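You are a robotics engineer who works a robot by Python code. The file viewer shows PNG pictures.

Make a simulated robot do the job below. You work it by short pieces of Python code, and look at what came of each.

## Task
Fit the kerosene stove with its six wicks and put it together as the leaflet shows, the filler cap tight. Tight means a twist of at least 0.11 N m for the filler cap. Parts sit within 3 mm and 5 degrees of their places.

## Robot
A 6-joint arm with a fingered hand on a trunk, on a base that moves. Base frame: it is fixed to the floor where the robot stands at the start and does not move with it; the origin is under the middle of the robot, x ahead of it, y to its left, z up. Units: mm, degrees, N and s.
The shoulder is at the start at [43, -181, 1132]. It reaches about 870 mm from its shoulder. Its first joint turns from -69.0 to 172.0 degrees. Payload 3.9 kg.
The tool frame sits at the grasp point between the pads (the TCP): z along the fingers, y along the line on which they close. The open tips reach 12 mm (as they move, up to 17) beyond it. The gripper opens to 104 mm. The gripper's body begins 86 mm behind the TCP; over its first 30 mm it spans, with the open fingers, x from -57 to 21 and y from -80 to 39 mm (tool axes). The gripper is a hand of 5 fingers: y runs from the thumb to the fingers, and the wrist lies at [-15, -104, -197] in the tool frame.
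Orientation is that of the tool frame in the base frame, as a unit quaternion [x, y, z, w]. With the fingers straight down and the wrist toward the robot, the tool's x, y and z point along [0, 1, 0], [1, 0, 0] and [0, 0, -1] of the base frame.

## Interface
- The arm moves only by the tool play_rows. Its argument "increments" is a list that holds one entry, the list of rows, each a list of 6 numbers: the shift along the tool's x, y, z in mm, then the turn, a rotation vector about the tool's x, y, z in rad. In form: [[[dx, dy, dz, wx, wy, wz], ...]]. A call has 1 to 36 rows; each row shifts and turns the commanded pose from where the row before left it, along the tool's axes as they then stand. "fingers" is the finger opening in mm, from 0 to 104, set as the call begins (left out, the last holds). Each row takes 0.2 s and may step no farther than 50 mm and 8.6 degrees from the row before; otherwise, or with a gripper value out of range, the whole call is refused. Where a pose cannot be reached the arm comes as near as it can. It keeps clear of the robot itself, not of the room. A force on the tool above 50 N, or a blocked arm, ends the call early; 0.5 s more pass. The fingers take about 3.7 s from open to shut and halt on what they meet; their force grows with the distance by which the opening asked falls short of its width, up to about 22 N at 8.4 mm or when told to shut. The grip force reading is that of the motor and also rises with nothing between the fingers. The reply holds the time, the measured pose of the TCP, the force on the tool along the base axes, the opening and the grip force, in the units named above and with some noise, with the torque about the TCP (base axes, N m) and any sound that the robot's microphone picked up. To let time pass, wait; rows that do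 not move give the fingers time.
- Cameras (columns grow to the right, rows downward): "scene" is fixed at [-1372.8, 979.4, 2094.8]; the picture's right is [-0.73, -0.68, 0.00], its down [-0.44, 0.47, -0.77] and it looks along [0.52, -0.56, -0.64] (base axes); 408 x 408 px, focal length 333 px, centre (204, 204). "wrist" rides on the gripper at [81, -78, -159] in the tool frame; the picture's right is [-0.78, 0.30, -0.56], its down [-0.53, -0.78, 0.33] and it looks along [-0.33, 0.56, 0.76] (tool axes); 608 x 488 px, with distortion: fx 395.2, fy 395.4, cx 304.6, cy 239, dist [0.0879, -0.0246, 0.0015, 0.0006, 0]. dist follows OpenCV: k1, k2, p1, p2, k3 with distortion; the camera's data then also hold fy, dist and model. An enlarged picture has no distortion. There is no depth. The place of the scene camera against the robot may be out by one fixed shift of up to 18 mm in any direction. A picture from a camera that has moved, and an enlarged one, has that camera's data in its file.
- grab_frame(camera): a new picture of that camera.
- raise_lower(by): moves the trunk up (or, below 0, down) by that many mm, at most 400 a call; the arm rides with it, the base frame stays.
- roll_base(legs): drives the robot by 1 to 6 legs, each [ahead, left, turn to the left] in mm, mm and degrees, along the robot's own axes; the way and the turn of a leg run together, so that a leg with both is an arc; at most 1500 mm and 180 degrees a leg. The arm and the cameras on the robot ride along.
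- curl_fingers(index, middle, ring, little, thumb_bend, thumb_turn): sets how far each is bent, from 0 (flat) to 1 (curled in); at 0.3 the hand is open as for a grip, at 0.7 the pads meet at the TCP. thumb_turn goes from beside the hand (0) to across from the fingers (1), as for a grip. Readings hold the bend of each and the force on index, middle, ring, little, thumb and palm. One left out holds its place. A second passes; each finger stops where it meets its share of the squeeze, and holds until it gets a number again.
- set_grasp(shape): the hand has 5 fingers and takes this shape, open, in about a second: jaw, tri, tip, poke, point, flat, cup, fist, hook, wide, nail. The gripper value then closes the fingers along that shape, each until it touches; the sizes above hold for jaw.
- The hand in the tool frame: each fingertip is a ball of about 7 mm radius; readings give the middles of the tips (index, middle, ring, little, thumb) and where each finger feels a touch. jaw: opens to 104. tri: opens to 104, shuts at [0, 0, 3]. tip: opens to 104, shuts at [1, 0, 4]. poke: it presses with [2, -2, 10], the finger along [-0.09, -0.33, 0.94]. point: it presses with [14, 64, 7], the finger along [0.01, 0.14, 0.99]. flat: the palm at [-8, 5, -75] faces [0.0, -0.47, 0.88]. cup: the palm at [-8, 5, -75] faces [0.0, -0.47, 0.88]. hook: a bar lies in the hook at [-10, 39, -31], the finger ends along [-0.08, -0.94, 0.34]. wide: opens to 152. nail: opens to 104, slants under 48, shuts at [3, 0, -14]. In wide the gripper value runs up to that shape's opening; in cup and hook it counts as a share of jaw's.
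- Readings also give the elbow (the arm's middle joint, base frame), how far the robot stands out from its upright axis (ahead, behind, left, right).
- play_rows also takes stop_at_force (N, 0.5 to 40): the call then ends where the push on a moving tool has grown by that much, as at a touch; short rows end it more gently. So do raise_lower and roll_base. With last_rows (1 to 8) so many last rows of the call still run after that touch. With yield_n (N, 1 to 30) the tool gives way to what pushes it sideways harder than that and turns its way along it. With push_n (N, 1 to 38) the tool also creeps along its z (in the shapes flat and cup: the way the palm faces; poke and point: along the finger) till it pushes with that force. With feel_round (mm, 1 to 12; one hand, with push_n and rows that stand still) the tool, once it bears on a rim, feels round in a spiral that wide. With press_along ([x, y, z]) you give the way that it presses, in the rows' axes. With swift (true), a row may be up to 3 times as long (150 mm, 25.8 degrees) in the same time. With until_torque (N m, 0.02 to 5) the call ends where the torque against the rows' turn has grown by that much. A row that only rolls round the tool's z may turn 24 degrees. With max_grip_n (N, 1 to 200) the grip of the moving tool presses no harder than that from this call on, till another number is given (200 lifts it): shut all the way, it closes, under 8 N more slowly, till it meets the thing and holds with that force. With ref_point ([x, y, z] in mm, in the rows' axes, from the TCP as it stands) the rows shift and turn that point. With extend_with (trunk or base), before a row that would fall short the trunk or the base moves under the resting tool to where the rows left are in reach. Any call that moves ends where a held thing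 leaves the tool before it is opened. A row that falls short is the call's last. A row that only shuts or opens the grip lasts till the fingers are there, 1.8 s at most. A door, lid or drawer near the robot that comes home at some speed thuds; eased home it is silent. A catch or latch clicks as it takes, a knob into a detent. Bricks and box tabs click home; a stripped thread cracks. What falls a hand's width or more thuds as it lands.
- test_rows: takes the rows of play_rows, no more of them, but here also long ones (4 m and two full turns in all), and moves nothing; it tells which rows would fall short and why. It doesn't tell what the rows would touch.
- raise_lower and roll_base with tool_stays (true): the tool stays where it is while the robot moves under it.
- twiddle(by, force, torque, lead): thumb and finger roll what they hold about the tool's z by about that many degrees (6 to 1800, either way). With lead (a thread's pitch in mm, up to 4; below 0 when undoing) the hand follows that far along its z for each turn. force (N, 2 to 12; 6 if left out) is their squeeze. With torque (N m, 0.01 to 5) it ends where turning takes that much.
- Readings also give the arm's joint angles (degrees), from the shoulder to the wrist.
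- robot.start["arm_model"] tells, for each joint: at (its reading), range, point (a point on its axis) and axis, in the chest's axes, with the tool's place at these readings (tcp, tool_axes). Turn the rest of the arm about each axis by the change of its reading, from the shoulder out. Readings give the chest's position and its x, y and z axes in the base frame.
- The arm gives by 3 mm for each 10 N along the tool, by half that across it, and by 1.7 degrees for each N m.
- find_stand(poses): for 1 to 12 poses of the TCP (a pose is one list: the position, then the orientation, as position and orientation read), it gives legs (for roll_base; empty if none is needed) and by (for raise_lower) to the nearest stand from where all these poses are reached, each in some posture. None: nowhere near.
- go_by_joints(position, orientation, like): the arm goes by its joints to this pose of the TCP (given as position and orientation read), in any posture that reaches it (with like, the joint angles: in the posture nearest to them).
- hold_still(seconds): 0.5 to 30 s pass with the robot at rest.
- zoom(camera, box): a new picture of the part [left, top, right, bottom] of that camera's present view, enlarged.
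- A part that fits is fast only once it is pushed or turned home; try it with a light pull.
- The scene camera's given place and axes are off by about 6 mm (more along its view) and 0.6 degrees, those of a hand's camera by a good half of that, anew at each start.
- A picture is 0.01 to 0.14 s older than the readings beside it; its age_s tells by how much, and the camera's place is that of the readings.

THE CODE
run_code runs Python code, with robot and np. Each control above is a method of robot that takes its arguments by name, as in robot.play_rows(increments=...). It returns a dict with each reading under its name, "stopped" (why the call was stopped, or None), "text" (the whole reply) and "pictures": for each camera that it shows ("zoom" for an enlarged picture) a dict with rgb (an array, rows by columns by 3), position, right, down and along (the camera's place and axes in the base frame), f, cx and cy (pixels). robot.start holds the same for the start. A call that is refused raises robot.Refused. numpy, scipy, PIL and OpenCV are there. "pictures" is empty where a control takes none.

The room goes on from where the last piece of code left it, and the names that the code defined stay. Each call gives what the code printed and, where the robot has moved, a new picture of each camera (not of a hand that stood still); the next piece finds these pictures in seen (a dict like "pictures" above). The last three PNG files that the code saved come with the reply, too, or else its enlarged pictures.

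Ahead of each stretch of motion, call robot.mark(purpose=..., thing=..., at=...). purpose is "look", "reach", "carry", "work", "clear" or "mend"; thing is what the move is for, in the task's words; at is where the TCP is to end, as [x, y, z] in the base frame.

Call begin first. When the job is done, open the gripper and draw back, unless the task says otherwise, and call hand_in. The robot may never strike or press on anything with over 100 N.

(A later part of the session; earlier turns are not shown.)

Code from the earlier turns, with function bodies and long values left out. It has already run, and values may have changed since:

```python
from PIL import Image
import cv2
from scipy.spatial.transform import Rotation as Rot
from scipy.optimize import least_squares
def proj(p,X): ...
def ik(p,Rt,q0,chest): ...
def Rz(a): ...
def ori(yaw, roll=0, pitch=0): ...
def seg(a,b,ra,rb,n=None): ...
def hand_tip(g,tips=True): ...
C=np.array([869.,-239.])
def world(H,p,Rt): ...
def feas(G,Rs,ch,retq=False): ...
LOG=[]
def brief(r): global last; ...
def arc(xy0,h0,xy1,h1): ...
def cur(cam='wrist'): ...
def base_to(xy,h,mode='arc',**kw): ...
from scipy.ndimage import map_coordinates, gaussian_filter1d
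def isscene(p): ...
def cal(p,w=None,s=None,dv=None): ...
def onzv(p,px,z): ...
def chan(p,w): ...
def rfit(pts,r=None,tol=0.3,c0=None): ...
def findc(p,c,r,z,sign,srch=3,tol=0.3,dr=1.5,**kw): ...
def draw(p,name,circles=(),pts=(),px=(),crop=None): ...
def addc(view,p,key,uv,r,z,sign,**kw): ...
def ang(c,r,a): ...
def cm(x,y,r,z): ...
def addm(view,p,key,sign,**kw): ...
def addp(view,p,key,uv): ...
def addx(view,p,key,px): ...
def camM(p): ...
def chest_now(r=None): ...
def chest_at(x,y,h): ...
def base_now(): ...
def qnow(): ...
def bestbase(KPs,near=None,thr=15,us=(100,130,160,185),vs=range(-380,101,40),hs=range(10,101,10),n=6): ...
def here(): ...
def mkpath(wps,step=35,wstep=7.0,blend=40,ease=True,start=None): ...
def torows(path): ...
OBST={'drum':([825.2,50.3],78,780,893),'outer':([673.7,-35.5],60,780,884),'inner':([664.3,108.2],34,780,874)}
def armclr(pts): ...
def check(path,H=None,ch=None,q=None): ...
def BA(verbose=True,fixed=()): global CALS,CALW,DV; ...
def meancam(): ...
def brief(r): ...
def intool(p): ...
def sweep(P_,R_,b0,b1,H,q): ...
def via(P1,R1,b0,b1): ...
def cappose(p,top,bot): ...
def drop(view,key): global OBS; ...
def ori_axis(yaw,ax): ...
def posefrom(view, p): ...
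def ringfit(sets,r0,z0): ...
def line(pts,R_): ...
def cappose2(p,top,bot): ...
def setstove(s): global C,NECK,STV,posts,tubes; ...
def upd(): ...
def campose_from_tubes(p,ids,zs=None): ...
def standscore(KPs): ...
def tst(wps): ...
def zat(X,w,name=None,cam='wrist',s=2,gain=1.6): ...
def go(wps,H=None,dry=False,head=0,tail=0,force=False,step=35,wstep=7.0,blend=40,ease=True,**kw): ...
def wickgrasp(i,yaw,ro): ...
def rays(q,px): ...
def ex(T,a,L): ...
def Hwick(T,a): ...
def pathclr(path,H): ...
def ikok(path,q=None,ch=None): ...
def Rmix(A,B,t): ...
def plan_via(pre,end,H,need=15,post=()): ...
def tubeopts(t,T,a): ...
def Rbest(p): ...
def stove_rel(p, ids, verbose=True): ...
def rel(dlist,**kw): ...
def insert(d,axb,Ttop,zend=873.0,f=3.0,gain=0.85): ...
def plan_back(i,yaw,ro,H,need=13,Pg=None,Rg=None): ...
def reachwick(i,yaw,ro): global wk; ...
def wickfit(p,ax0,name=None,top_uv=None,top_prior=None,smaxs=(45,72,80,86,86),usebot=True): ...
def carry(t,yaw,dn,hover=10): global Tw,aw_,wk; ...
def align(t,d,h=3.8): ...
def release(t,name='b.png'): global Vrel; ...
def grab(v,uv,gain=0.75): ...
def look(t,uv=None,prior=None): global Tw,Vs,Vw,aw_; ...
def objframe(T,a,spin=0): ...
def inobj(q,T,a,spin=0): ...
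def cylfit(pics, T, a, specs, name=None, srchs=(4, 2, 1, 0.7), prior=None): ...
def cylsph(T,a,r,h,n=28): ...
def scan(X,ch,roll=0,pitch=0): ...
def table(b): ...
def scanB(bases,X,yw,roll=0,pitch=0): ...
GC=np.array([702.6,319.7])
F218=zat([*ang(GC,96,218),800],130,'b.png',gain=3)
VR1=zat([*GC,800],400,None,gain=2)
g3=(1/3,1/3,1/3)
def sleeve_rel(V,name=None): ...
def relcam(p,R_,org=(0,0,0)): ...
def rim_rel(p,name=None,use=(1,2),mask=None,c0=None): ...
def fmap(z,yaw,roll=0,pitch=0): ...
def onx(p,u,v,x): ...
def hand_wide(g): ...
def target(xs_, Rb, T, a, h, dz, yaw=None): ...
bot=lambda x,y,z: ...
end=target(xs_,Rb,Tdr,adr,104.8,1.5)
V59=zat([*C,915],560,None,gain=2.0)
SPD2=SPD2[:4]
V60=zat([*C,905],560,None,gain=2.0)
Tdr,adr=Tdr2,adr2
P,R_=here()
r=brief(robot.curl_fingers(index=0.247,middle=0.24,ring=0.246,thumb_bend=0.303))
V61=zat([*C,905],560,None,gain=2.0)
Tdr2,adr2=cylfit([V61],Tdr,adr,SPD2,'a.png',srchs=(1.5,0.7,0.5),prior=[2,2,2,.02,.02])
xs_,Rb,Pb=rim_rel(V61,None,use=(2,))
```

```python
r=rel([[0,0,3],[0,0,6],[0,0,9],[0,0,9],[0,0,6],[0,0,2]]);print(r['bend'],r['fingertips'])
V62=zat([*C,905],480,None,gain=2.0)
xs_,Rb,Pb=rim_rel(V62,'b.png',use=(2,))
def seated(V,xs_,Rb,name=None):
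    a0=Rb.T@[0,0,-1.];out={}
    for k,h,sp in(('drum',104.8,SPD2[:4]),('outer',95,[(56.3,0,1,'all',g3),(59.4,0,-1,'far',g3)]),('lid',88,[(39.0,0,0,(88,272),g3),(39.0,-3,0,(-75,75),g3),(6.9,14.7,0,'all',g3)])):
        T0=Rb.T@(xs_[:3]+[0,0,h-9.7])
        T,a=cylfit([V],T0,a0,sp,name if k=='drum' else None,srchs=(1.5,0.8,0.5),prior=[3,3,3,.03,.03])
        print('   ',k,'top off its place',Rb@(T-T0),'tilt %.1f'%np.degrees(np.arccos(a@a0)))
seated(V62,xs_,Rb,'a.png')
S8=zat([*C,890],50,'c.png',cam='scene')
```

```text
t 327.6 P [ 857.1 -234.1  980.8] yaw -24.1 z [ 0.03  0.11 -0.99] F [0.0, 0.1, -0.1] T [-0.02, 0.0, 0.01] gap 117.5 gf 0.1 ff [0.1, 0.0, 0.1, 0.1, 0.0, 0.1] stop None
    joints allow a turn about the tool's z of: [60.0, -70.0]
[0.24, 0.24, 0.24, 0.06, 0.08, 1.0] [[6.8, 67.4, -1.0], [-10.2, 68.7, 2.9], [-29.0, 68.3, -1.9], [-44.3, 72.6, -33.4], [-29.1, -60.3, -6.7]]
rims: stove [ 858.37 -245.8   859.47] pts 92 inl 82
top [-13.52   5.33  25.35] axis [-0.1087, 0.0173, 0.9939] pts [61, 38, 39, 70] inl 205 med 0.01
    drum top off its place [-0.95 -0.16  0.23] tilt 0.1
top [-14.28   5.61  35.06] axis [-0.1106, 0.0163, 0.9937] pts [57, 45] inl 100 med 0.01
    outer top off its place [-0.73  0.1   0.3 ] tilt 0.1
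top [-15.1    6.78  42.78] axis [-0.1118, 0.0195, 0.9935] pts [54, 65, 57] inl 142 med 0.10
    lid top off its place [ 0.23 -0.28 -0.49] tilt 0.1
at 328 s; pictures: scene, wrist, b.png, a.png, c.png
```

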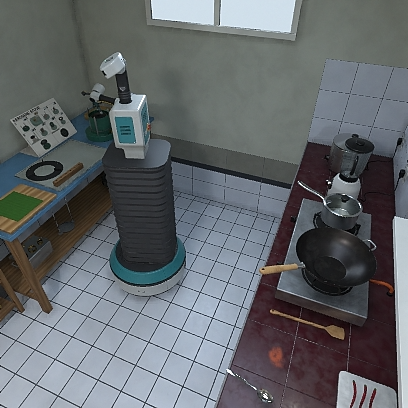

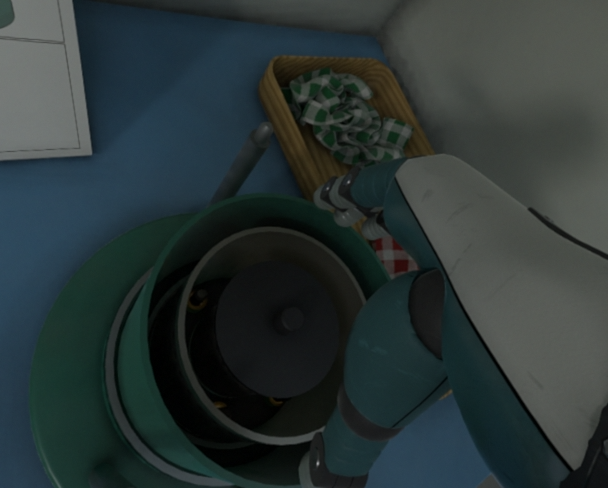

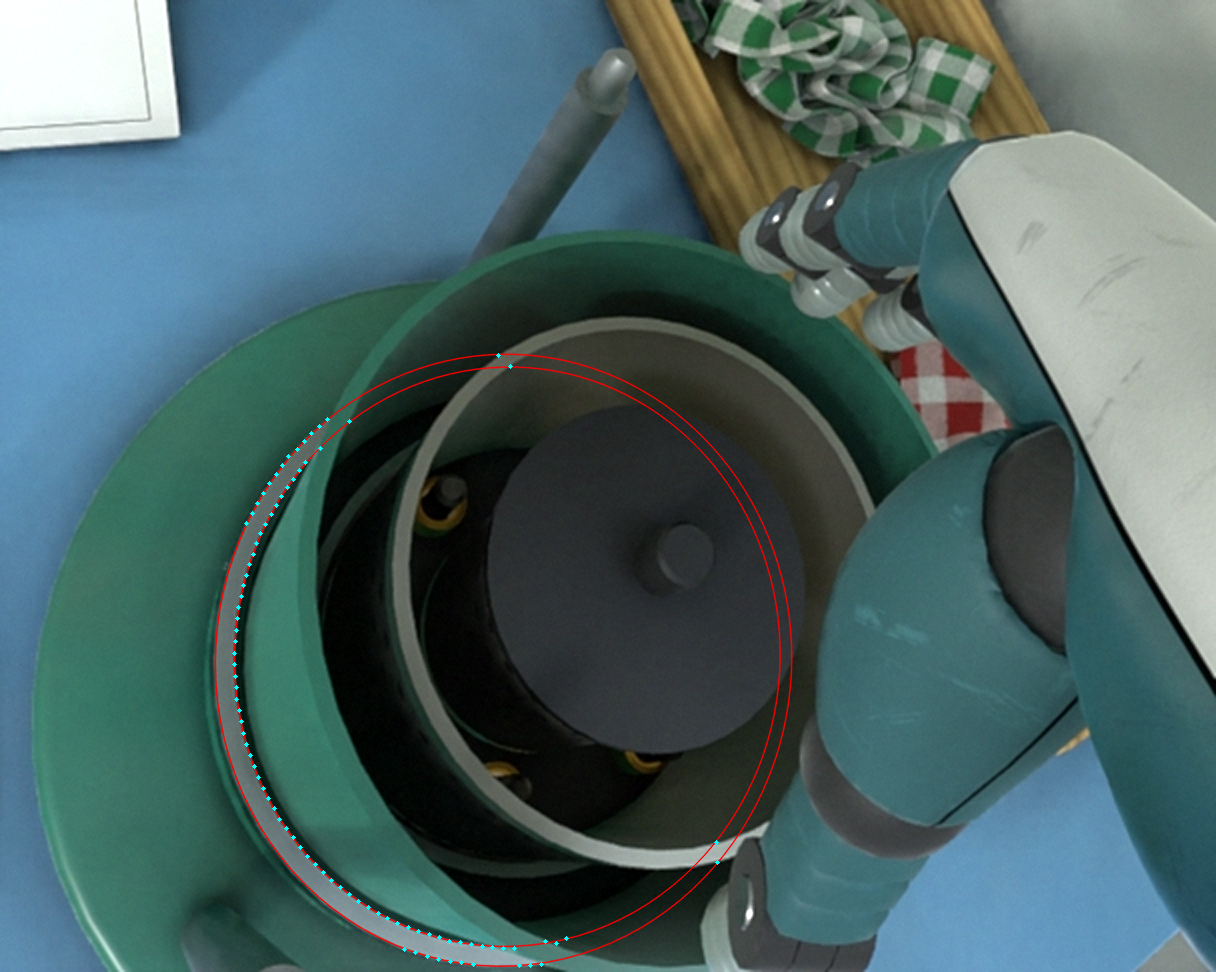

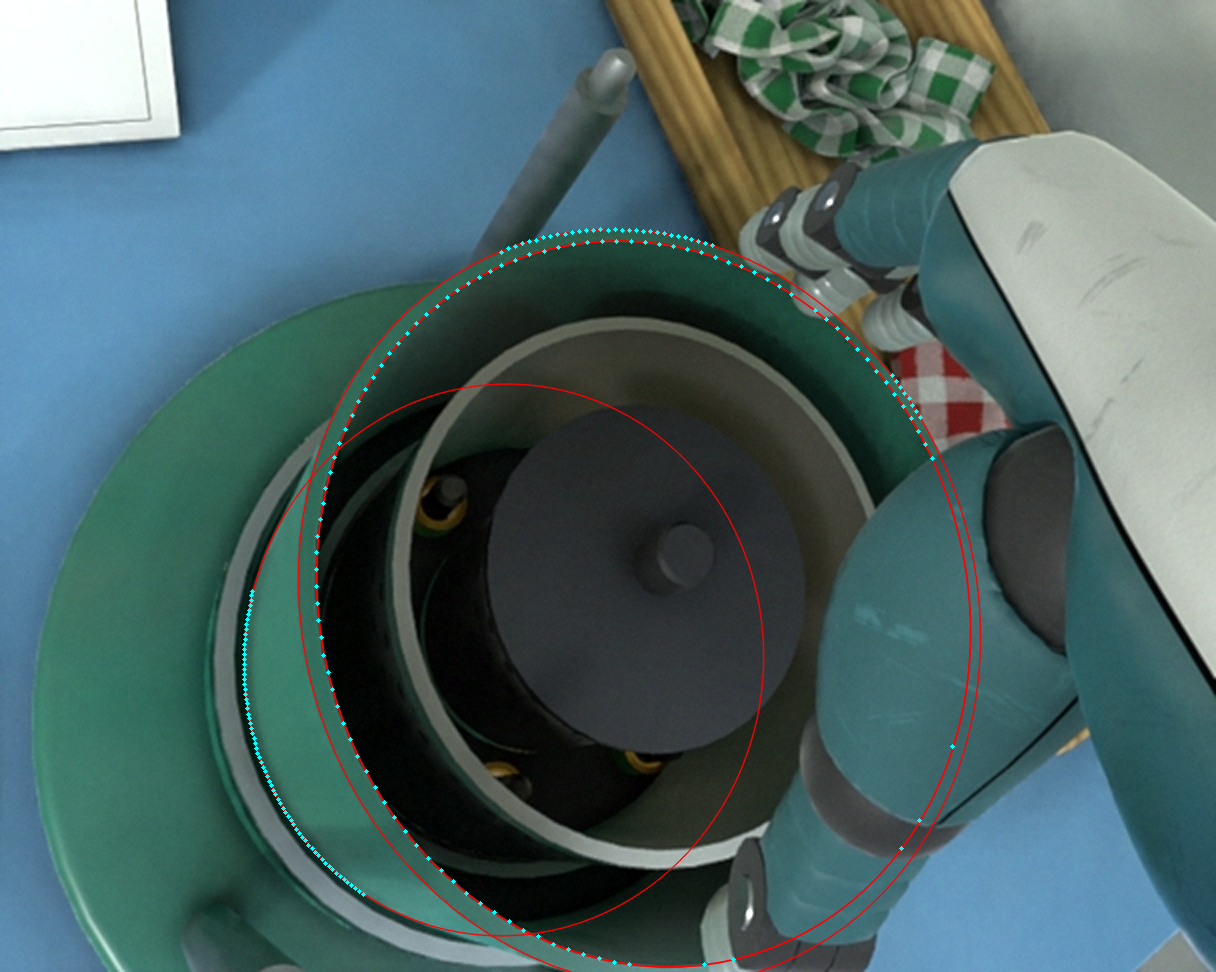

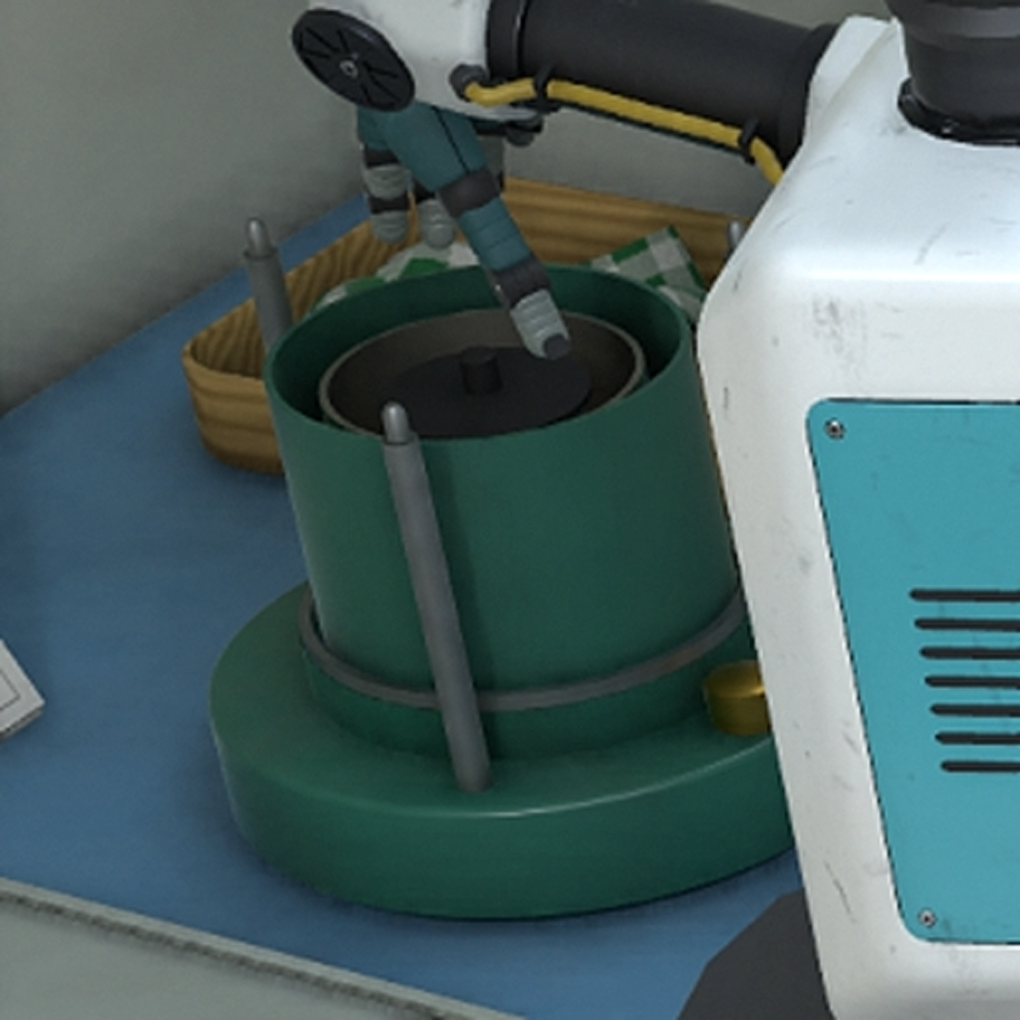

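```python
for L in LOG:
    if 'finger forces' in L and L['shape']=='tip' and L['finger forces'][0]>3 and L['t']<140:
        print(L['t'],'gap',L['finger_gap'],'T',L['torque'],'F',L['force'],'ff',L['finger forces'][0],L['finger forces'][4],L['fingertips'][0],L['fingertips'][4])
q=cal(F218)
top=np.array([[937,119],[1003,170],[420,948],[340,895]],float)
for z in(811,812,813):
    X=onzv(q,top,z)[:,:2];e=ang(np.zeros(2),1,218.13);n=np.array([-e[1],e[0]])
    print(z,((X-GC)@e).round(1),((X-GC)@n).round(1))
X=onzv(q,np.array([[850,133],[293,850]],float),791.5)[:,:2];print(((X-GC)@e).round(1),((X-GC)@n).round(1))
q=cal(VR1)
for a in(38.13,158.13,278.13):
    try: c,rr,px=findc(q,ang(GC,105,a),5,791.5,0,srch=1.5,dr=0.2);print(a,c-ang(GC,105,a),rr,len(px))
    except Exception as ex: print(ex)
```

```text
20.4 gap 26.5 T [-0.02, -0.02, 0.0] F [-0.7, -0.2, -0.1] ff 10.9 10.9 [1.2, 18.0, 4.4] [0.8, -19.3, 1.9]
23.9 gap 25.2 T [0.0, -0.02, 0.01] F [0.4, -0.8, 0.2] ff 10.5 10.5 [1.2, 18.0, 4.4] [1.1, -18.9, 2.7]
26.1 gap 25.2 T [-0.02, -0.03, -0.02] F [0.6, -0.4, 0.7] ff 10.5 10.6 [1.2, 18.0, 4.4] [1.1, -18.9, 2.7]
29.4 gap 25.2 T [0.04, -0.01, 0.0] F [-0.2, -0.2, 0.1] ff 10.4 10.5 [1.2, 18.0, 4.4] [1.1, -18.9, 2.7]
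32.7 gap 24.9 T [-0.01, 0.0, 0.02] F [-1.0, 0.1, 0.8] ff 11.5 10.7 [0.9, 18.1, 3.7] [1.1, -18.9, 2.7]
34.4 gap 24.8 T [0.0, -0.02, 0.0] F [0.4, 1.6, 0.6] ff 11.0 10.4 [0.9, 18.1, 3.7] [0.2, -19.1, 3.6]
98.9 gap 21.0 T [0.03, -0.01, 0.0] F [0.3, -0.8, 0.2] ff 19.4 19.8 [0.4, 17.0, 3.6] [-0.1, -19.2, 2.6]
101.7 gap 21.1 T [0.02, 0.01, 0.15] F [-0.2, -0.2, -0.1] ff 20.5 20.9 [0.2, 16.7, 3.0] [-1.1, -19.8, 2.5]
112.6 gap 7.0 T [0.02, 0.0, -0.03] F [-0.2, 0.4, -0.3] ff 6.8 6.8 [1.6, 8.7, 4.1] [0.6, -9.9, 2.9]
114.6 gap 7.0 T [0.01, -0.01, -0.02] F [0.8, -0.5, -0.1] ff 6.8 6.7 [1.6, 8.7, 4.1] [0.3, -9.8, 2.4]
118.9 gap 6.7 T [-0.04, 0.01, 0.01] F [0.2, -0.1, -1.3] ff 6.7 6.7 [1.6, 8.7, 4.1] [1.6, -9.7, 2.3]
119.9 gap 6.7 T [-0.02, 0.0, 0.01] F [-0.4, 0.1, -0.3] ff 6.7 6.7 [1.6, 8.7, 4.1] [1.6, -9.7, 2.3]
124.6 gap 6.7 T [-0.02, 0.01, 0.01] F [0.1, 0.5, 0.9] ff 6.9 6.9 [1.6, 8.7, 4.1] [1.6, -9.7, 2.3]
126.0 gap 6.7 T [-0.02, 0.0, 0.0] F [0.8, 0.4, 2.5] ff 7.1 7.0 [1.6, 8.7, 4.1] [1.6, -9.7, 2.3]
135.3 gap 4.9 T [0.01, 0.0, -0.02] F [-0.5, -0.4, 0.2] ff 7.0 6.6 [1.6, 6.8, 4.0] [-0.5, -12.0, 2.6]
811 [ 69.2  69.3 117.  117. ] [-1.5  3.8  3.8 -1.5]
812 [ 69.4  69.5 116.9 117. ] [-1.7  3.6  3.6 -1.7]
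813 [ 69.6  69.6 116.9 117. ] [-1.9  3.4  3.4 -1.9]
[ 69.8 116.8] [-2.  -1.8]
38.13 [ 1.46 -0.26] 4.92056932370649 51
158.13 [ 0.92 -0.78] 4.738699504676305 39
278.13 [-0.43  0.52] 4.672981442269406 31
at 328 s; pictures: none, as the robot has not moved
```

```python
C0=np.array([858.5,-246.0])
bases=[(x,y,h) for x in range(-60,101,20) for y in range(-40,161,20) for h in (20,25,30,35,40,45)]
fp=ang(GC,96,218.13);pl=ang(C0,96,193.15)
sA=np.minimum(scanB(bases,[*fp,807],[38.1]),scanB(bases,[*fp,860],[38.1]))[:,0]
sB=np.minimum(scanB(bases,[*pl,988],[13.15]),scanB(bases,[*pl,1030],[13.15]))[:,0]
sc=np.minimum(sA,sB)
for i in np.argsort(-sc)[:12]: print(bases[i],round(sA[i]),round(sB[i]))
print('place only');b0=np.array(last['robot x, y, heading'])
for i in np.argsort(-sB)[:6]: print(bases[i],round(sA[i]),round(sB[i]))
```

```text
(-40, 0, 40) 14 14
(-20, 60, 35) 14 13
(-20, -20, 40) 15 13
(-20, 40, 35) 13 15
(-20, 20, 35) 12 17
(-40, 20, 40) 19 12
(0, 60, 35) 12 13
(0, 80, 35) 13 12
(-20, 0, 35) 12 18
(-20, 0, 40) 16 12
(20, 140, 30) 11 12
(-20, 80, 35) 16 11
place only
(40, -40, 20) -1 32
(60, -20, 20) -1 31
(40, -20, 20) -1 31
(60, 0, 20) -1 31
(80, 0, 20) -1 30
(60, -40, 20) -1 30
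at 328 s; pictures: none, as the robot has not moved
```

```python
fp=ang(GC,93.5,218.13);pl=ang(C0,93.5,193.15)
for B2 in[(-20,50,35),(-25,30,36),(-35,20,37)]:
    ch2=chest_at(*B2);st=(np.r_[fp,808.],ori(38.1))
    s,Q,SS=feas(st[0][None],st[1][None],ch2,True)
    for vx in(740,770,800):
        wps=[(np.r_[fp,880.],ori(38.1)),(np.array([vx,20,1035.]),ori(22)),(np.r_[pl+[3,20],1040.],ori(13.15)),(np.r_[pl,1012.],ori(13.15)),(np.r_[pl,985.],ori(13.15))]
        path=mkpath(wps,blend=[45,110,20,0,0,0],start=st);print(B2,vx,round(ikok(path,Q[0],ch2),1))
ch=chest_at(-25,30,36);xs=np.arange(620,861,20);ysg=np.arange(280,-301,-40);fmap(1030,15)
```

```text
(-20, 50, 35) 740 10.5
(-20, 50, 35) 770 10.5
(-20, 50, 35) 800 10.5
(-25, 30, 36) 740 11.2
(-25, 30, 36) 770 11.2
(-25, 30, 36) 800 11.2
(-35, 20, 37) 740 10.5
(-35, 20, 37) 770 10.5
(-35, 20, 37) 800 10.5
z 1030 yaw 15
     620 640 660 680 700 720 740 760 780 800 820 840 860
 280   9  11  14  16  17   5   .   .   .   .   .   .   .
 240  11  13  16  18  20  20   9   .   .   .   .   .   .
 200  14  16  19  21  23  25  20  10   .   .   .   .   .
 160  18  20  22  24  26  28  26  19   8   .   .   .   .
 120  19  21  23  26  29  31  30  24  17   0   .   .   .
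  80  17  19  22  24  27  30  32  28  21  12   .   .   .
  40  16  19  21  24  26  29  32  29  24  17   .   .   .
   0  20  20  22  24  26  29  32  30  25  19   8   .   .
 -40  23  24  25  26  28  30  31  29  25  20  11   .   .
 -80  11  18  22  24  27  28  29  27  24  19  11   .   .
-120   .   .  13  20  22  24  25  25  23  18  10   .   .
-160   .   .   .   7  16  20  22  22  20  16   6   .   .
-200   .   .   .   .   7  15  18  19  18  13   .   .   .
-240   .   .   .   .   .  10  15  16  15   8   .   .   .
-280   .   .   .   .   .   4  12  13  11   .   .   .   .
at 328 s; pictures: none, as the robot has not moved
```

```python
OBST['drum']=(C.copy(),77.8,780,954.5)
B2=np.array([-25,30,36.]);b0=np.array(last['robot x, y, heading'])
hov=(np.r_[fp,875.],ori(38.1));pv,Rv=via(*hov,b0,B2);print(pv)
P,R_=here();H=np.vstack([hand_wide(125),seg((-10,-42,-52),(-29,-62,-7),12,9)])
wps=[(P+[3,10,55],R_),(np.array([825,0,1025.]),ori(8)),(pv,Rv)];bl=[30,110,0,0]
path=go(wps,H=H,dry=True,blend=bl);pc=pathclr(path,H);print(pc.round(),ikok(path))
q=qnow()
for p,R2 in path[1:]: q=ik(p,R2,q,chest_now())[0]
assert sweep(pv,Rv,b0,B2,H,q) and pc[2:].min()>25 and ikok(path)>5
robot.mark(purpose='reach',thing='pan ring',at=[float(fp[0]),float(fp[1]),808.0])
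r=go(wps,H=H,blend=bl);assert r['stopped'] is None
r=base_to(B2[:2],B2[2])
r=brief(robot.set_grasp(shape='tip'));print(r['fingertips'])
V63=zat([*ang(GC,50,190),795],520,'a.png',gain=2.5)
V64=zat([*fp,805],150,'b.png',gain=3)
```

```text
[712.19 297.84 875.  ]
rows 20 margin 20 sing 53 err 0.3 arm (152, 'p0') hand (21.6, 'posts') q [ 43.  -3.  56.  -2. -61.  -1.]
[ 18.  22.  34.  46.  42.  42.  55.  75.  99. 124. 150. 177. 204. 232. 260. 285. 306. 325. 346. 360. 367.] 13.20465068911772
sweep hand (367.3, 'posts') arm (353, 'p0') end [629.05 261.97 875.  ]
rows 20 margin 20 sing 53 err 0.3 arm (152, 'p0') hand (21.6, 'posts') q [ 43.  -3.  56.  -2. -61.  -1.]
t 332.7 P [711.  298.6 873.8] yaw 42.1 z [ 0. -0. -1.] F [-0.6, 0.6, 0.2] T [0.01, -0.01, 0.03] gap 117.0 gf 0.1 ff [0.0, 0.1, 0.1, 0.1, 0.1, 0.0] stop None
    joints allow a turn about the tool's z of: [60.0, -40.0]
t 334.6 P [629.4 262.2 873.9] yaw 37.8 z [-0. -0. -1.] F [0.1, 0.0, -0.6] T [0.0, -0.01, -0.03] gap 117.0 gf 0.0 ff [0.1, 0.1, 0.1, 0.1, 0.0, 0.0] stop None
leg [-73.52  70.62  -4.1 ] base [-22.9, 28.3, 35.6]
t 335.5 P [628.8 261.1 873.8] yaw 37.8 z [ 0. -0. -1.] F [-0.2, 0.5, -0.1] T [0.02, -0.01, -0.01] gap 98.7 gf 0.1 ff [0.0, 0.0, 0.0, 0.0, 0.1, 0.0] stop None
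[[0.8, 58.6, 2.5], [-9.4, -4.2, -45.4], [-25.3, -8.5, -50.1], [-35.5, -8.7, -55.3], [-0.6, -59.0, 1.4]]
at 335 s; pictures: scene, wrist, a.png, b.png
```

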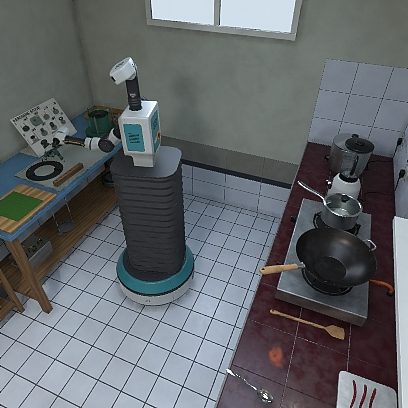

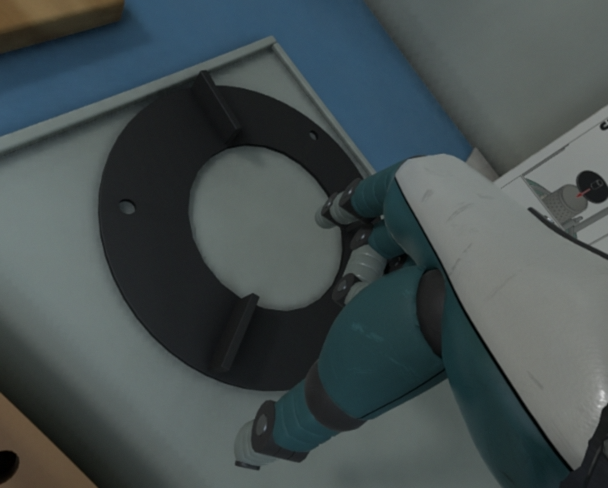

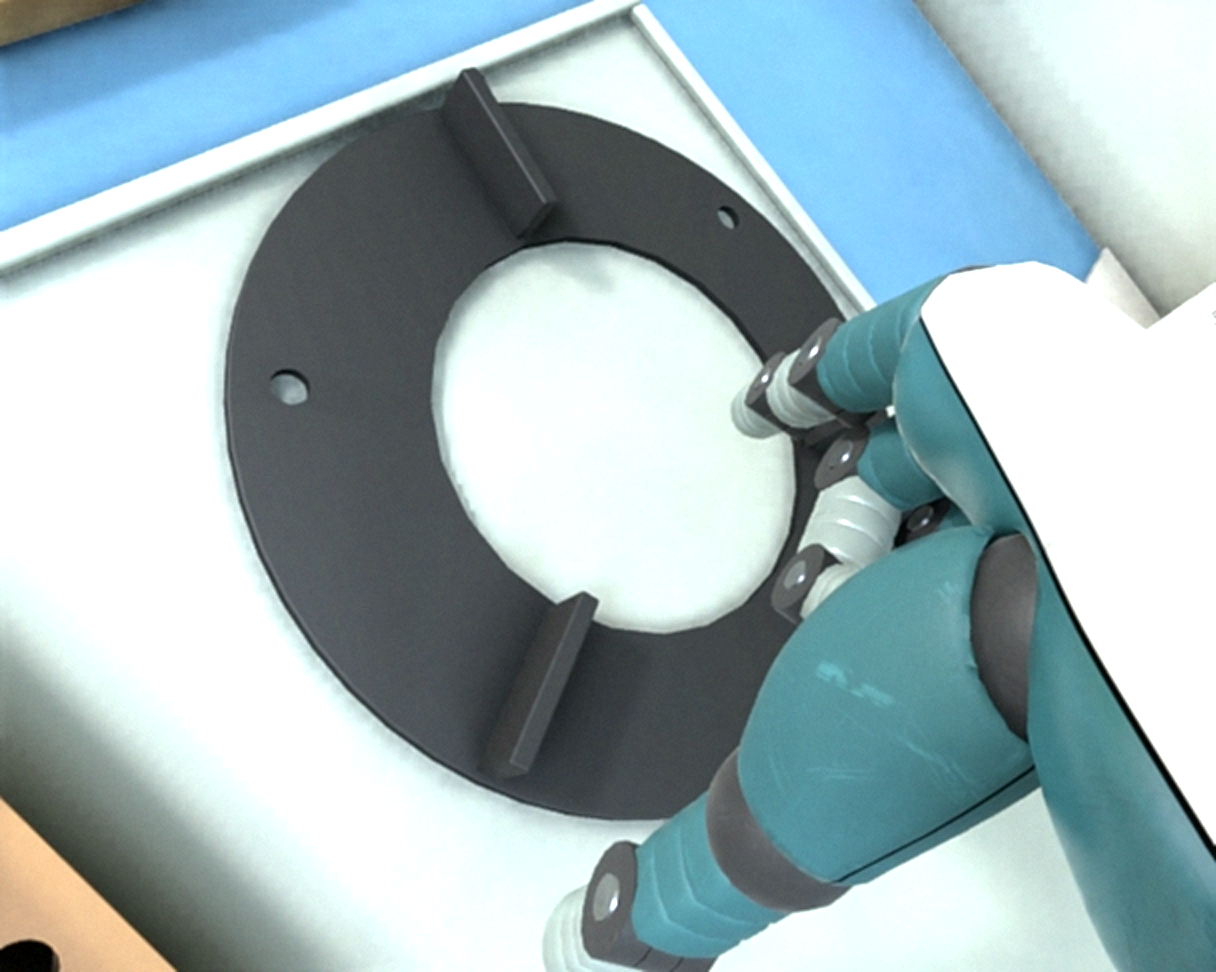

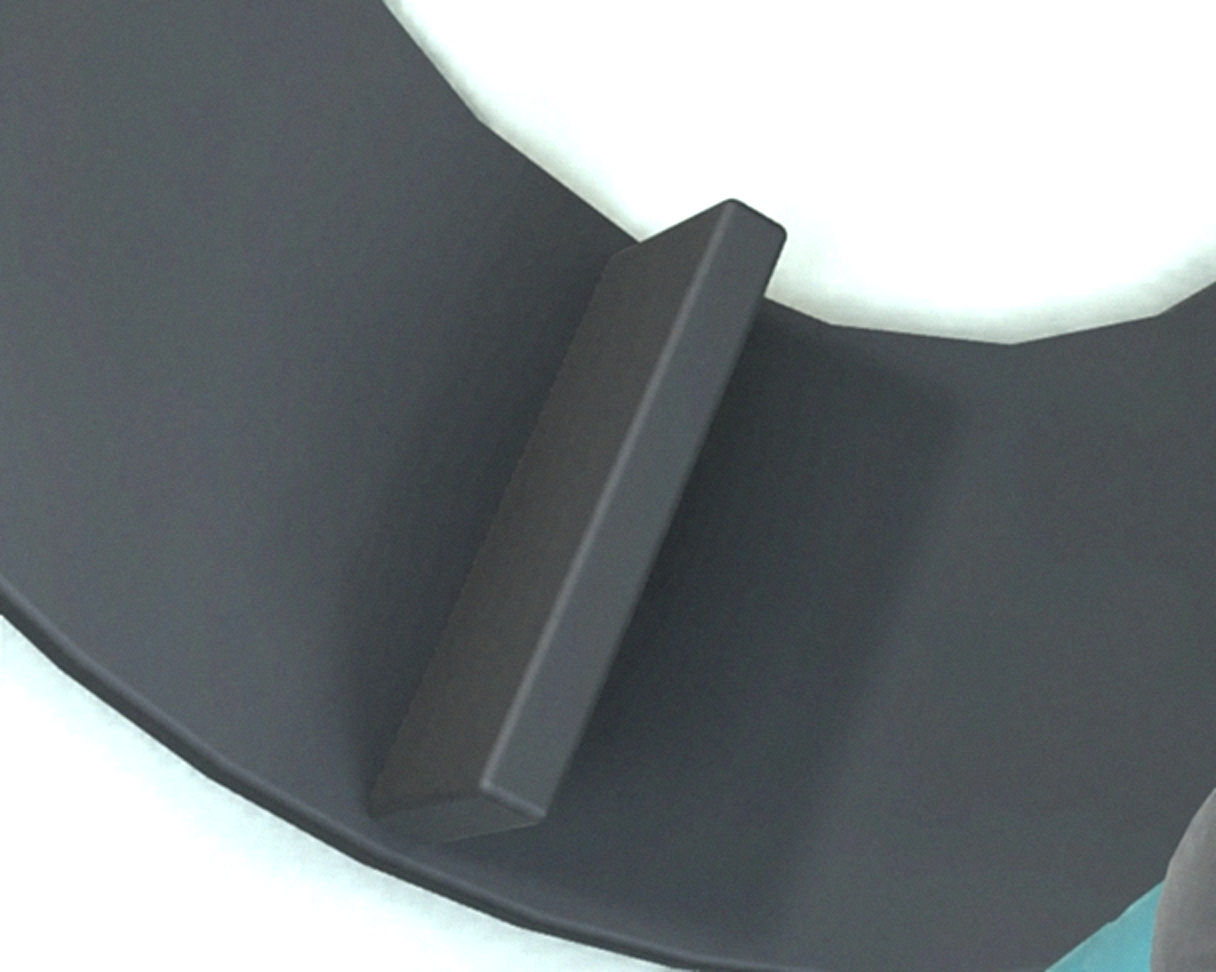

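```python
RS=dict(Ro=120.0,Ri=66.5,r0=69.7,r1=117.0,hw=2.6,hf=20.0,th=3.8,rh=4.95)
def ring_model(cam,S):
    # cam: camera place in the ring's frame; returns points, outward search directions, tangents, tags (silhouette edges only)
    Pn=[];N=[];T=[];tag=[]
    def add(p,n,t,g): Pn.append(p);N.append(n);T.append(t);tag.append(g)
    for a in np.radians(np.arange(0,360,2.5)):
        e=np.array([np.cos(a),np.sin(a),0]);t=np.array([-e[1],e[0],0])
        add(e*S['Ro']-[0,0,S['th']*(e@cam>120)],e,t,'out');add(e*S['Ri']-[0,0,S['th']*(e@cam<66.5)],-e,t,'in')
    for k in range(3):
        c=np.r_[ang(np.zeros(2),105,60+120*k),0]
        for a in np.radians(np.arange(0,360,9)):
            e=np.array([np.cos(a),np.sin(a),0]);v=(cam-c)[:2];cs=e[:2]@v/np.linalg.norm(v)
            if abs(cs)>0.55 or np.linalg.norm(v)<.3*cam[2]: add(c+e*S['rh']-[0,0,S['th']*(cs<0)],-e,np.array([-e[1],e[0],0]),'h%d'%k)
        M=Rz(120*k);c=M.T@cam;sd=1 if c[1]>0 else -1
        for f in np.linspace(.04,.96,24):
            x=S['r0']+f*(S['r1']-S['r0']);add(M@[x,-sd*S['hw'],S['hf']],M@[0,-sd,0],M@[1,0,0],'f%d'%k)
        for xe,sx,x0 in((S['r0'],-1,69.7),(S['r1'],1,117)):
            vis=sx*(c[0]-x0)>0
            if not vis:
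                for f in np.linspace(-.6,.6,6): add(M@[xe,f*S['hw'],S['hf']],M@[sx,0,0],M@[0,1,0],'f%d'%k)
            for f in np.linspace(.15,.9,10): add(M@[xe,(-sd if vis else sd)*S['hw'],f*S['hf']],M@([0,-sd,0] if vis else [sx,0,0]),np.array([0,0,1.]),'f%d'%k)
    return np.array(Pn,float),np.array(N,float),np.array(T,float),np.array(tag)
def track(q,Pw,Nw,Tw,s_,ming=1.0,sign=1):
    im=chan(q,g3);Hh,Ww=im.shape;u=proj(q,Pw);t=proj(q,Pw+Tw*.2)-u;t/=np.linalg.norm(t,axis=1)[:,None];n=np.c_[-t[:,1],t[:,0]]
    n*=np.sign(((proj(q,Pw+Nw*.2)-u)*n).sum(1))[:,None];sc=q['f']/((Pw-q['position'])@q['along']);out=[]
    for i in range(len(u)):
        L=max(3,s_*sc[i]);ts=np.arange(-L-3,L+3,.5);px=u[i]+ts[:,None]*n[i]
        if (px<2).any() or px[:,0].max()>Ww-2 or px[:,1].max()>Hh-2: continue
        g=gaussian_filter1d(map_coordinates(im,[px[:,1]-.5,px[:,0]-.5],order=1),2.6,order=1,mode='nearest')[6:-6]*2
        g=np.abs(g) if sign==0 else g*sign;k=g.argmax()
        if 0<k<len(g)-1 and g[k]>ming: out.append((i,*(px[k+6]+n[i]*.25*(g[k-1]-g[k+1])/(g[k-1]-2*g[k]+g[k+1])),*n[i],sc[i]))
    return np.array(out).reshape(-1,6)
def hidden(cam,Pw,H):
    d=Pw-cam;L=np.linalg.norm(d,axis=1);d=d/L[:,None];v=H[:,:3]-cam;t=d@v.T
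    return ((np.sqrt(np.maximum((v*v).sum(1)[None]-t*t,0))<H[:,3][None]+2.5)&(t<L[:,None])&(t>0)).any(1)
def ringfit(pics,T,M,name=None,srchs=(3,1.5,0.8,0.6),prior=(5,5,5,.1,.1,.1),free=(),g=None,skip=()):
    qs=[intool(p) for p in pics];x=np.r_[np.zeros(6),[RS[k] for k in free]];x0=x.copy();rob=lambda e:np.sign(e)*np.sqrt(np.log1p(e*e))
    H=hand_tip(last['finger_gap'] if g is None else g);H=H[H[:,0]<40];cam=qs[0]['position'];camr=M.T@(cam-T)
    def mod(x):
        S=dict(RS);S.update(zip(free,x[6:]));Mx=M@Rot.from_rotvec(x[3:6]).as_matrix();Pn,N,Tn,tag=ring_model(camr,S);return Pn@Mx.T+T+x[:3],N@Mx.T,Tn@Mx.T,tag,Mx
    for s_ in srchs:
        Pw,Nw,Tw,tag,_=mod(x);ok=np.where(~hidden(cam,Pw,H)&~np.isin(tag,skip))[0];ob=[]
        for q in qs:
            o=track(q,Pw[ok],Nw[ok],Tw[ok],s_);ob.append((q,ok[o[:,0].astype(int)],o))
        ob=[o for o in ob if len(o[1])]
        sg=np.concatenate([np.where(np.isin(tag[i],['in','out']),1.6,1) for q,i,o in ob])
        def f(x,raw=False):
            Pw=mod(x)[0];e=np.concatenate([((proj(q,Pw[i])-o[:,1:3])*o[:,3:5]).sum(1)/o[:,5] for q,i,o in ob])
            return e if raw else np.r_[rob(e/(0.2*s_*sg)),(x-x0)/np.r_[prior,np.ones(len(free))*2]]
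        x=least_squares(f,x,x_scale=np.r_[1,1,1,.01,.01,.01,np.ones(len(free))],max_nfev=25).x
    e=f(x,True);Pw,_,_,tag,Mx=mod(x);tg=np.concatenate([tag[i] for q,i,o in ob]);Tx=T+x[:3]
    print('ring',Tx,'fin ends',Tx+Mx@[RS['r0'],0,10],Tx+Mx@[RS['r1'],0,10],'normal',Mx[:,2].round(4).tolist())
    print('   ',{k:(int((tg==k).sum()),round(float(np.median(np.abs(e[tg==k]))),2)) for k in map(str,np.unique(tg))},dict(zip(free,x[6:].round(2).tolist())))
    if free: RS.update(zip(free,x[6:]))
    if name:
        im=draw(qs[0],None,px=ob[0][2][:,1:3])
        for u in proj(qs[0],Pw[ok]): cv2.circle(im,(int(u[0]),int(u[1])),1,(255,0,0),-1)
        Image.fromarray(im).save(name)
    return Tx,Mx
P,R_=here();Rb=Rbest(V63)
V63=zat([*ang(GC,50,190),795],520,None,gain=1.8);V64=zat([*fp,805],150,None,gain=1.8)
Vh1=zat([*ang(GC,105,158),791],100,None,gain=1.8);Vh2=zat([*ang(GC,90,65),795],180,None,gain=1.8)
Tr,Mr=ringfit([V63,V64,Vh1,Vh2],Rb.T@(np.r_[GC,791.6]-P),Rb.T@Rz(218.13),'a.png',prior=(5,5,.5,.002,.002,.05),free=('Ro','Ri','r0','r1','hw','hf','th','rh'))
print(P+Rb@Tr,np.degrees(np.arctan2(*(Rb@Mr)[:2,0][::-1])))
```

```text
ring [ 0.64 92.71 82.32] fin ends [ 0.43 23.04 72.15] [  0.3  -24.26  72.04] normal [-0.002, 0.0024, -1.0]
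    {'f0': (39, 0.02), 'f2': (44, 0.05), 'h1': (52, 0.07), 'h2': (42, 0.13), 'in': (193, 0.11), 'out': (139, 0.08)} {'Ro': 119.62, 'Ri': 67.38, 'r0': 70.29, 'r1': 117.51, 'hw': 2.7, 'hf': 22.09, 'th': 3.23, 'rh': 4.75}
[701.83 318.32 791.54] -142.03623385127503
at 335 s; pictures: a.png
```

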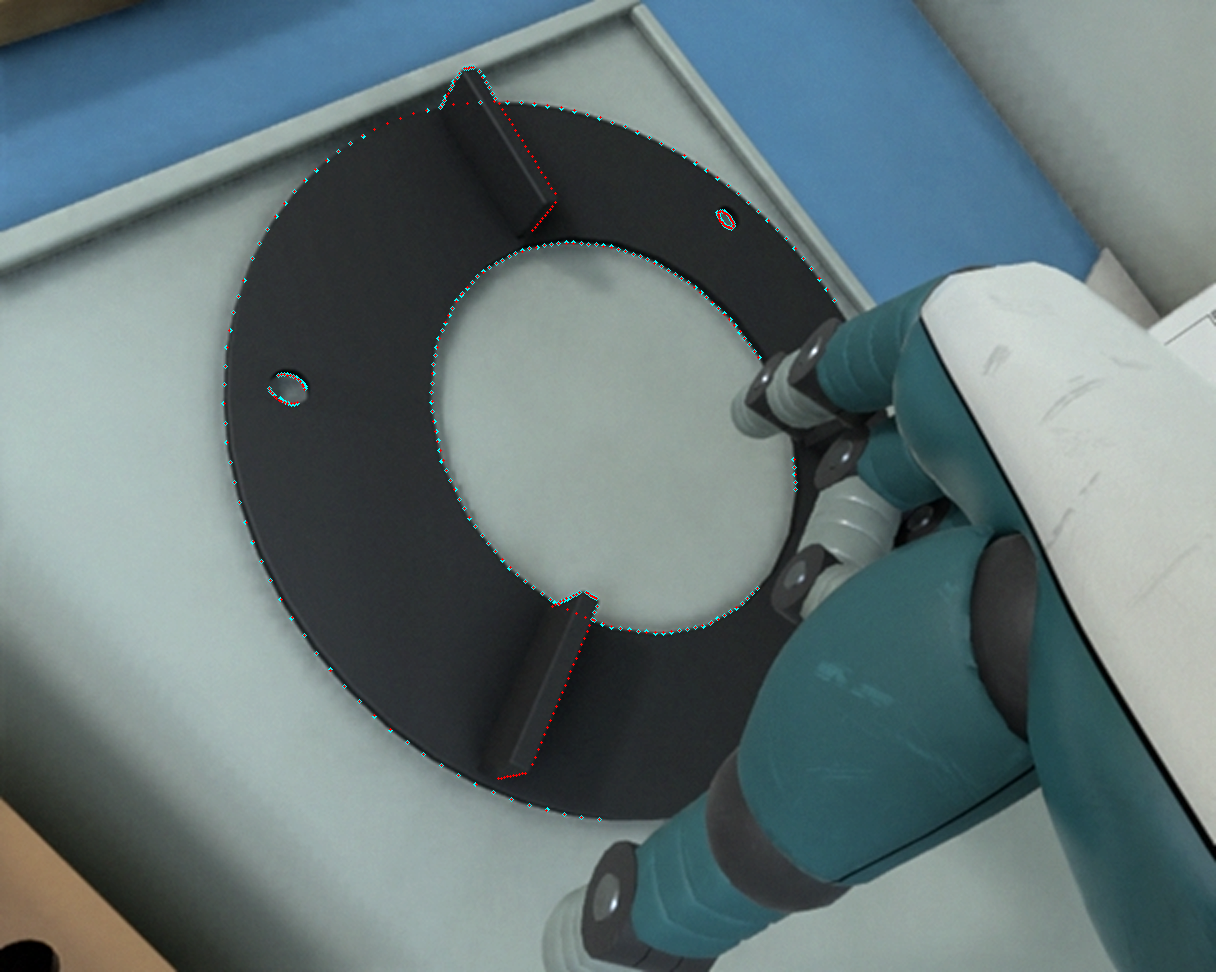

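```python
def finc(Tr,Mr): return Tr+Mr@[93.9,0,0]
Ft=np.array([0.4,-0.5,13.9]);d=Rb@(finc(Tr,Mr)-Ft);print(d)
r=go([(P+d+[0,0,3],R_)],step=13,fingers=64,tail=1);print(r['fingertips'])
def ringpics(Tr,Mr,gain=1.8):
    P,R_=here();X=lambda v:P+R_@(Tr+Mr@np.array(v,float))
    return [zat(X([20,-40,0]),560,None,gain=gain),zat(X([90,0,10]),170,None,gain=gain),zat(X([52.5,-91,0]),110,None,gain=gain),zat(X([-80,-40,5]),190,None,gain=gain)]
TW,MW=P+Rb@Tr,Rb@Mr
P,R_=here();Tr,Mr=R_.T@(TW-P),R_.T@MW
VP=ringpics(Tr,Mr)
Tr,Mr=ringfit(VP,Tr,Mr,'a.png',prior=(5,5,1,.004,.004,.05),free=('Ro','Ri','r0','r1','hw','hf','th','rh'))
print(finc(Tr,Mr)-Ft)
draw(intool(VP[1]),'b.png',pts=[r['fingertips'][0],r['fingertips'][4]]);
```

```text
[ -0.39  -0.54 -68.19]
rows 8 margin 20 sing 66 err 0.3 arm (357, 'p0') hand (1000000000.0, '') q [ 44.  -3.  41.  -2. -47.  -0.]
t 337.6 P [628.5 262.4 807.5] yaw 37.8 z [ 0. -0. -1.] F [0.2, -0.1, 0.3] T [0.0, 0.03, 0.0] gap 65.6 gf 0.0 ff [0.0, 0.0, 0.0, 0.0, 0.0, 0.0] stop None
    joints allow a turn about the tool's z of: [50.0, -30.0]
[[0.1, 39.3, 3.8], [-8.8, -3.7, -46.8], [-24.6, -6.3, -55.8], [-36.9, -7.9, -62.0], [1.0, -39.9, 3.2]]
ring [-0.31 92.94 17.17] fin ends [-0.44 22.66  7.05] [ -0.52 -24.55   6.98] normal [-0.0021, 0.0016, -1.0]
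    {'f0': (40, 0.01), 'f2': (42, 0.04), 'h1': (48, 0.16), 'h2': (44, 0.06), 'in': (156, 0.11), 'out': (123, 0.07)} {'Ro': 119.77, 'Ri': 67.42, 'r0': 70.28, 'r1': 117.7, 'hw': 2.71, 'hf': 22.0, 'th': 3.26, 'rh': 4.74}
[-0.86 -0.46  3.12]
at 338 s; pictures: scene, wrist, a.png, b.png
```

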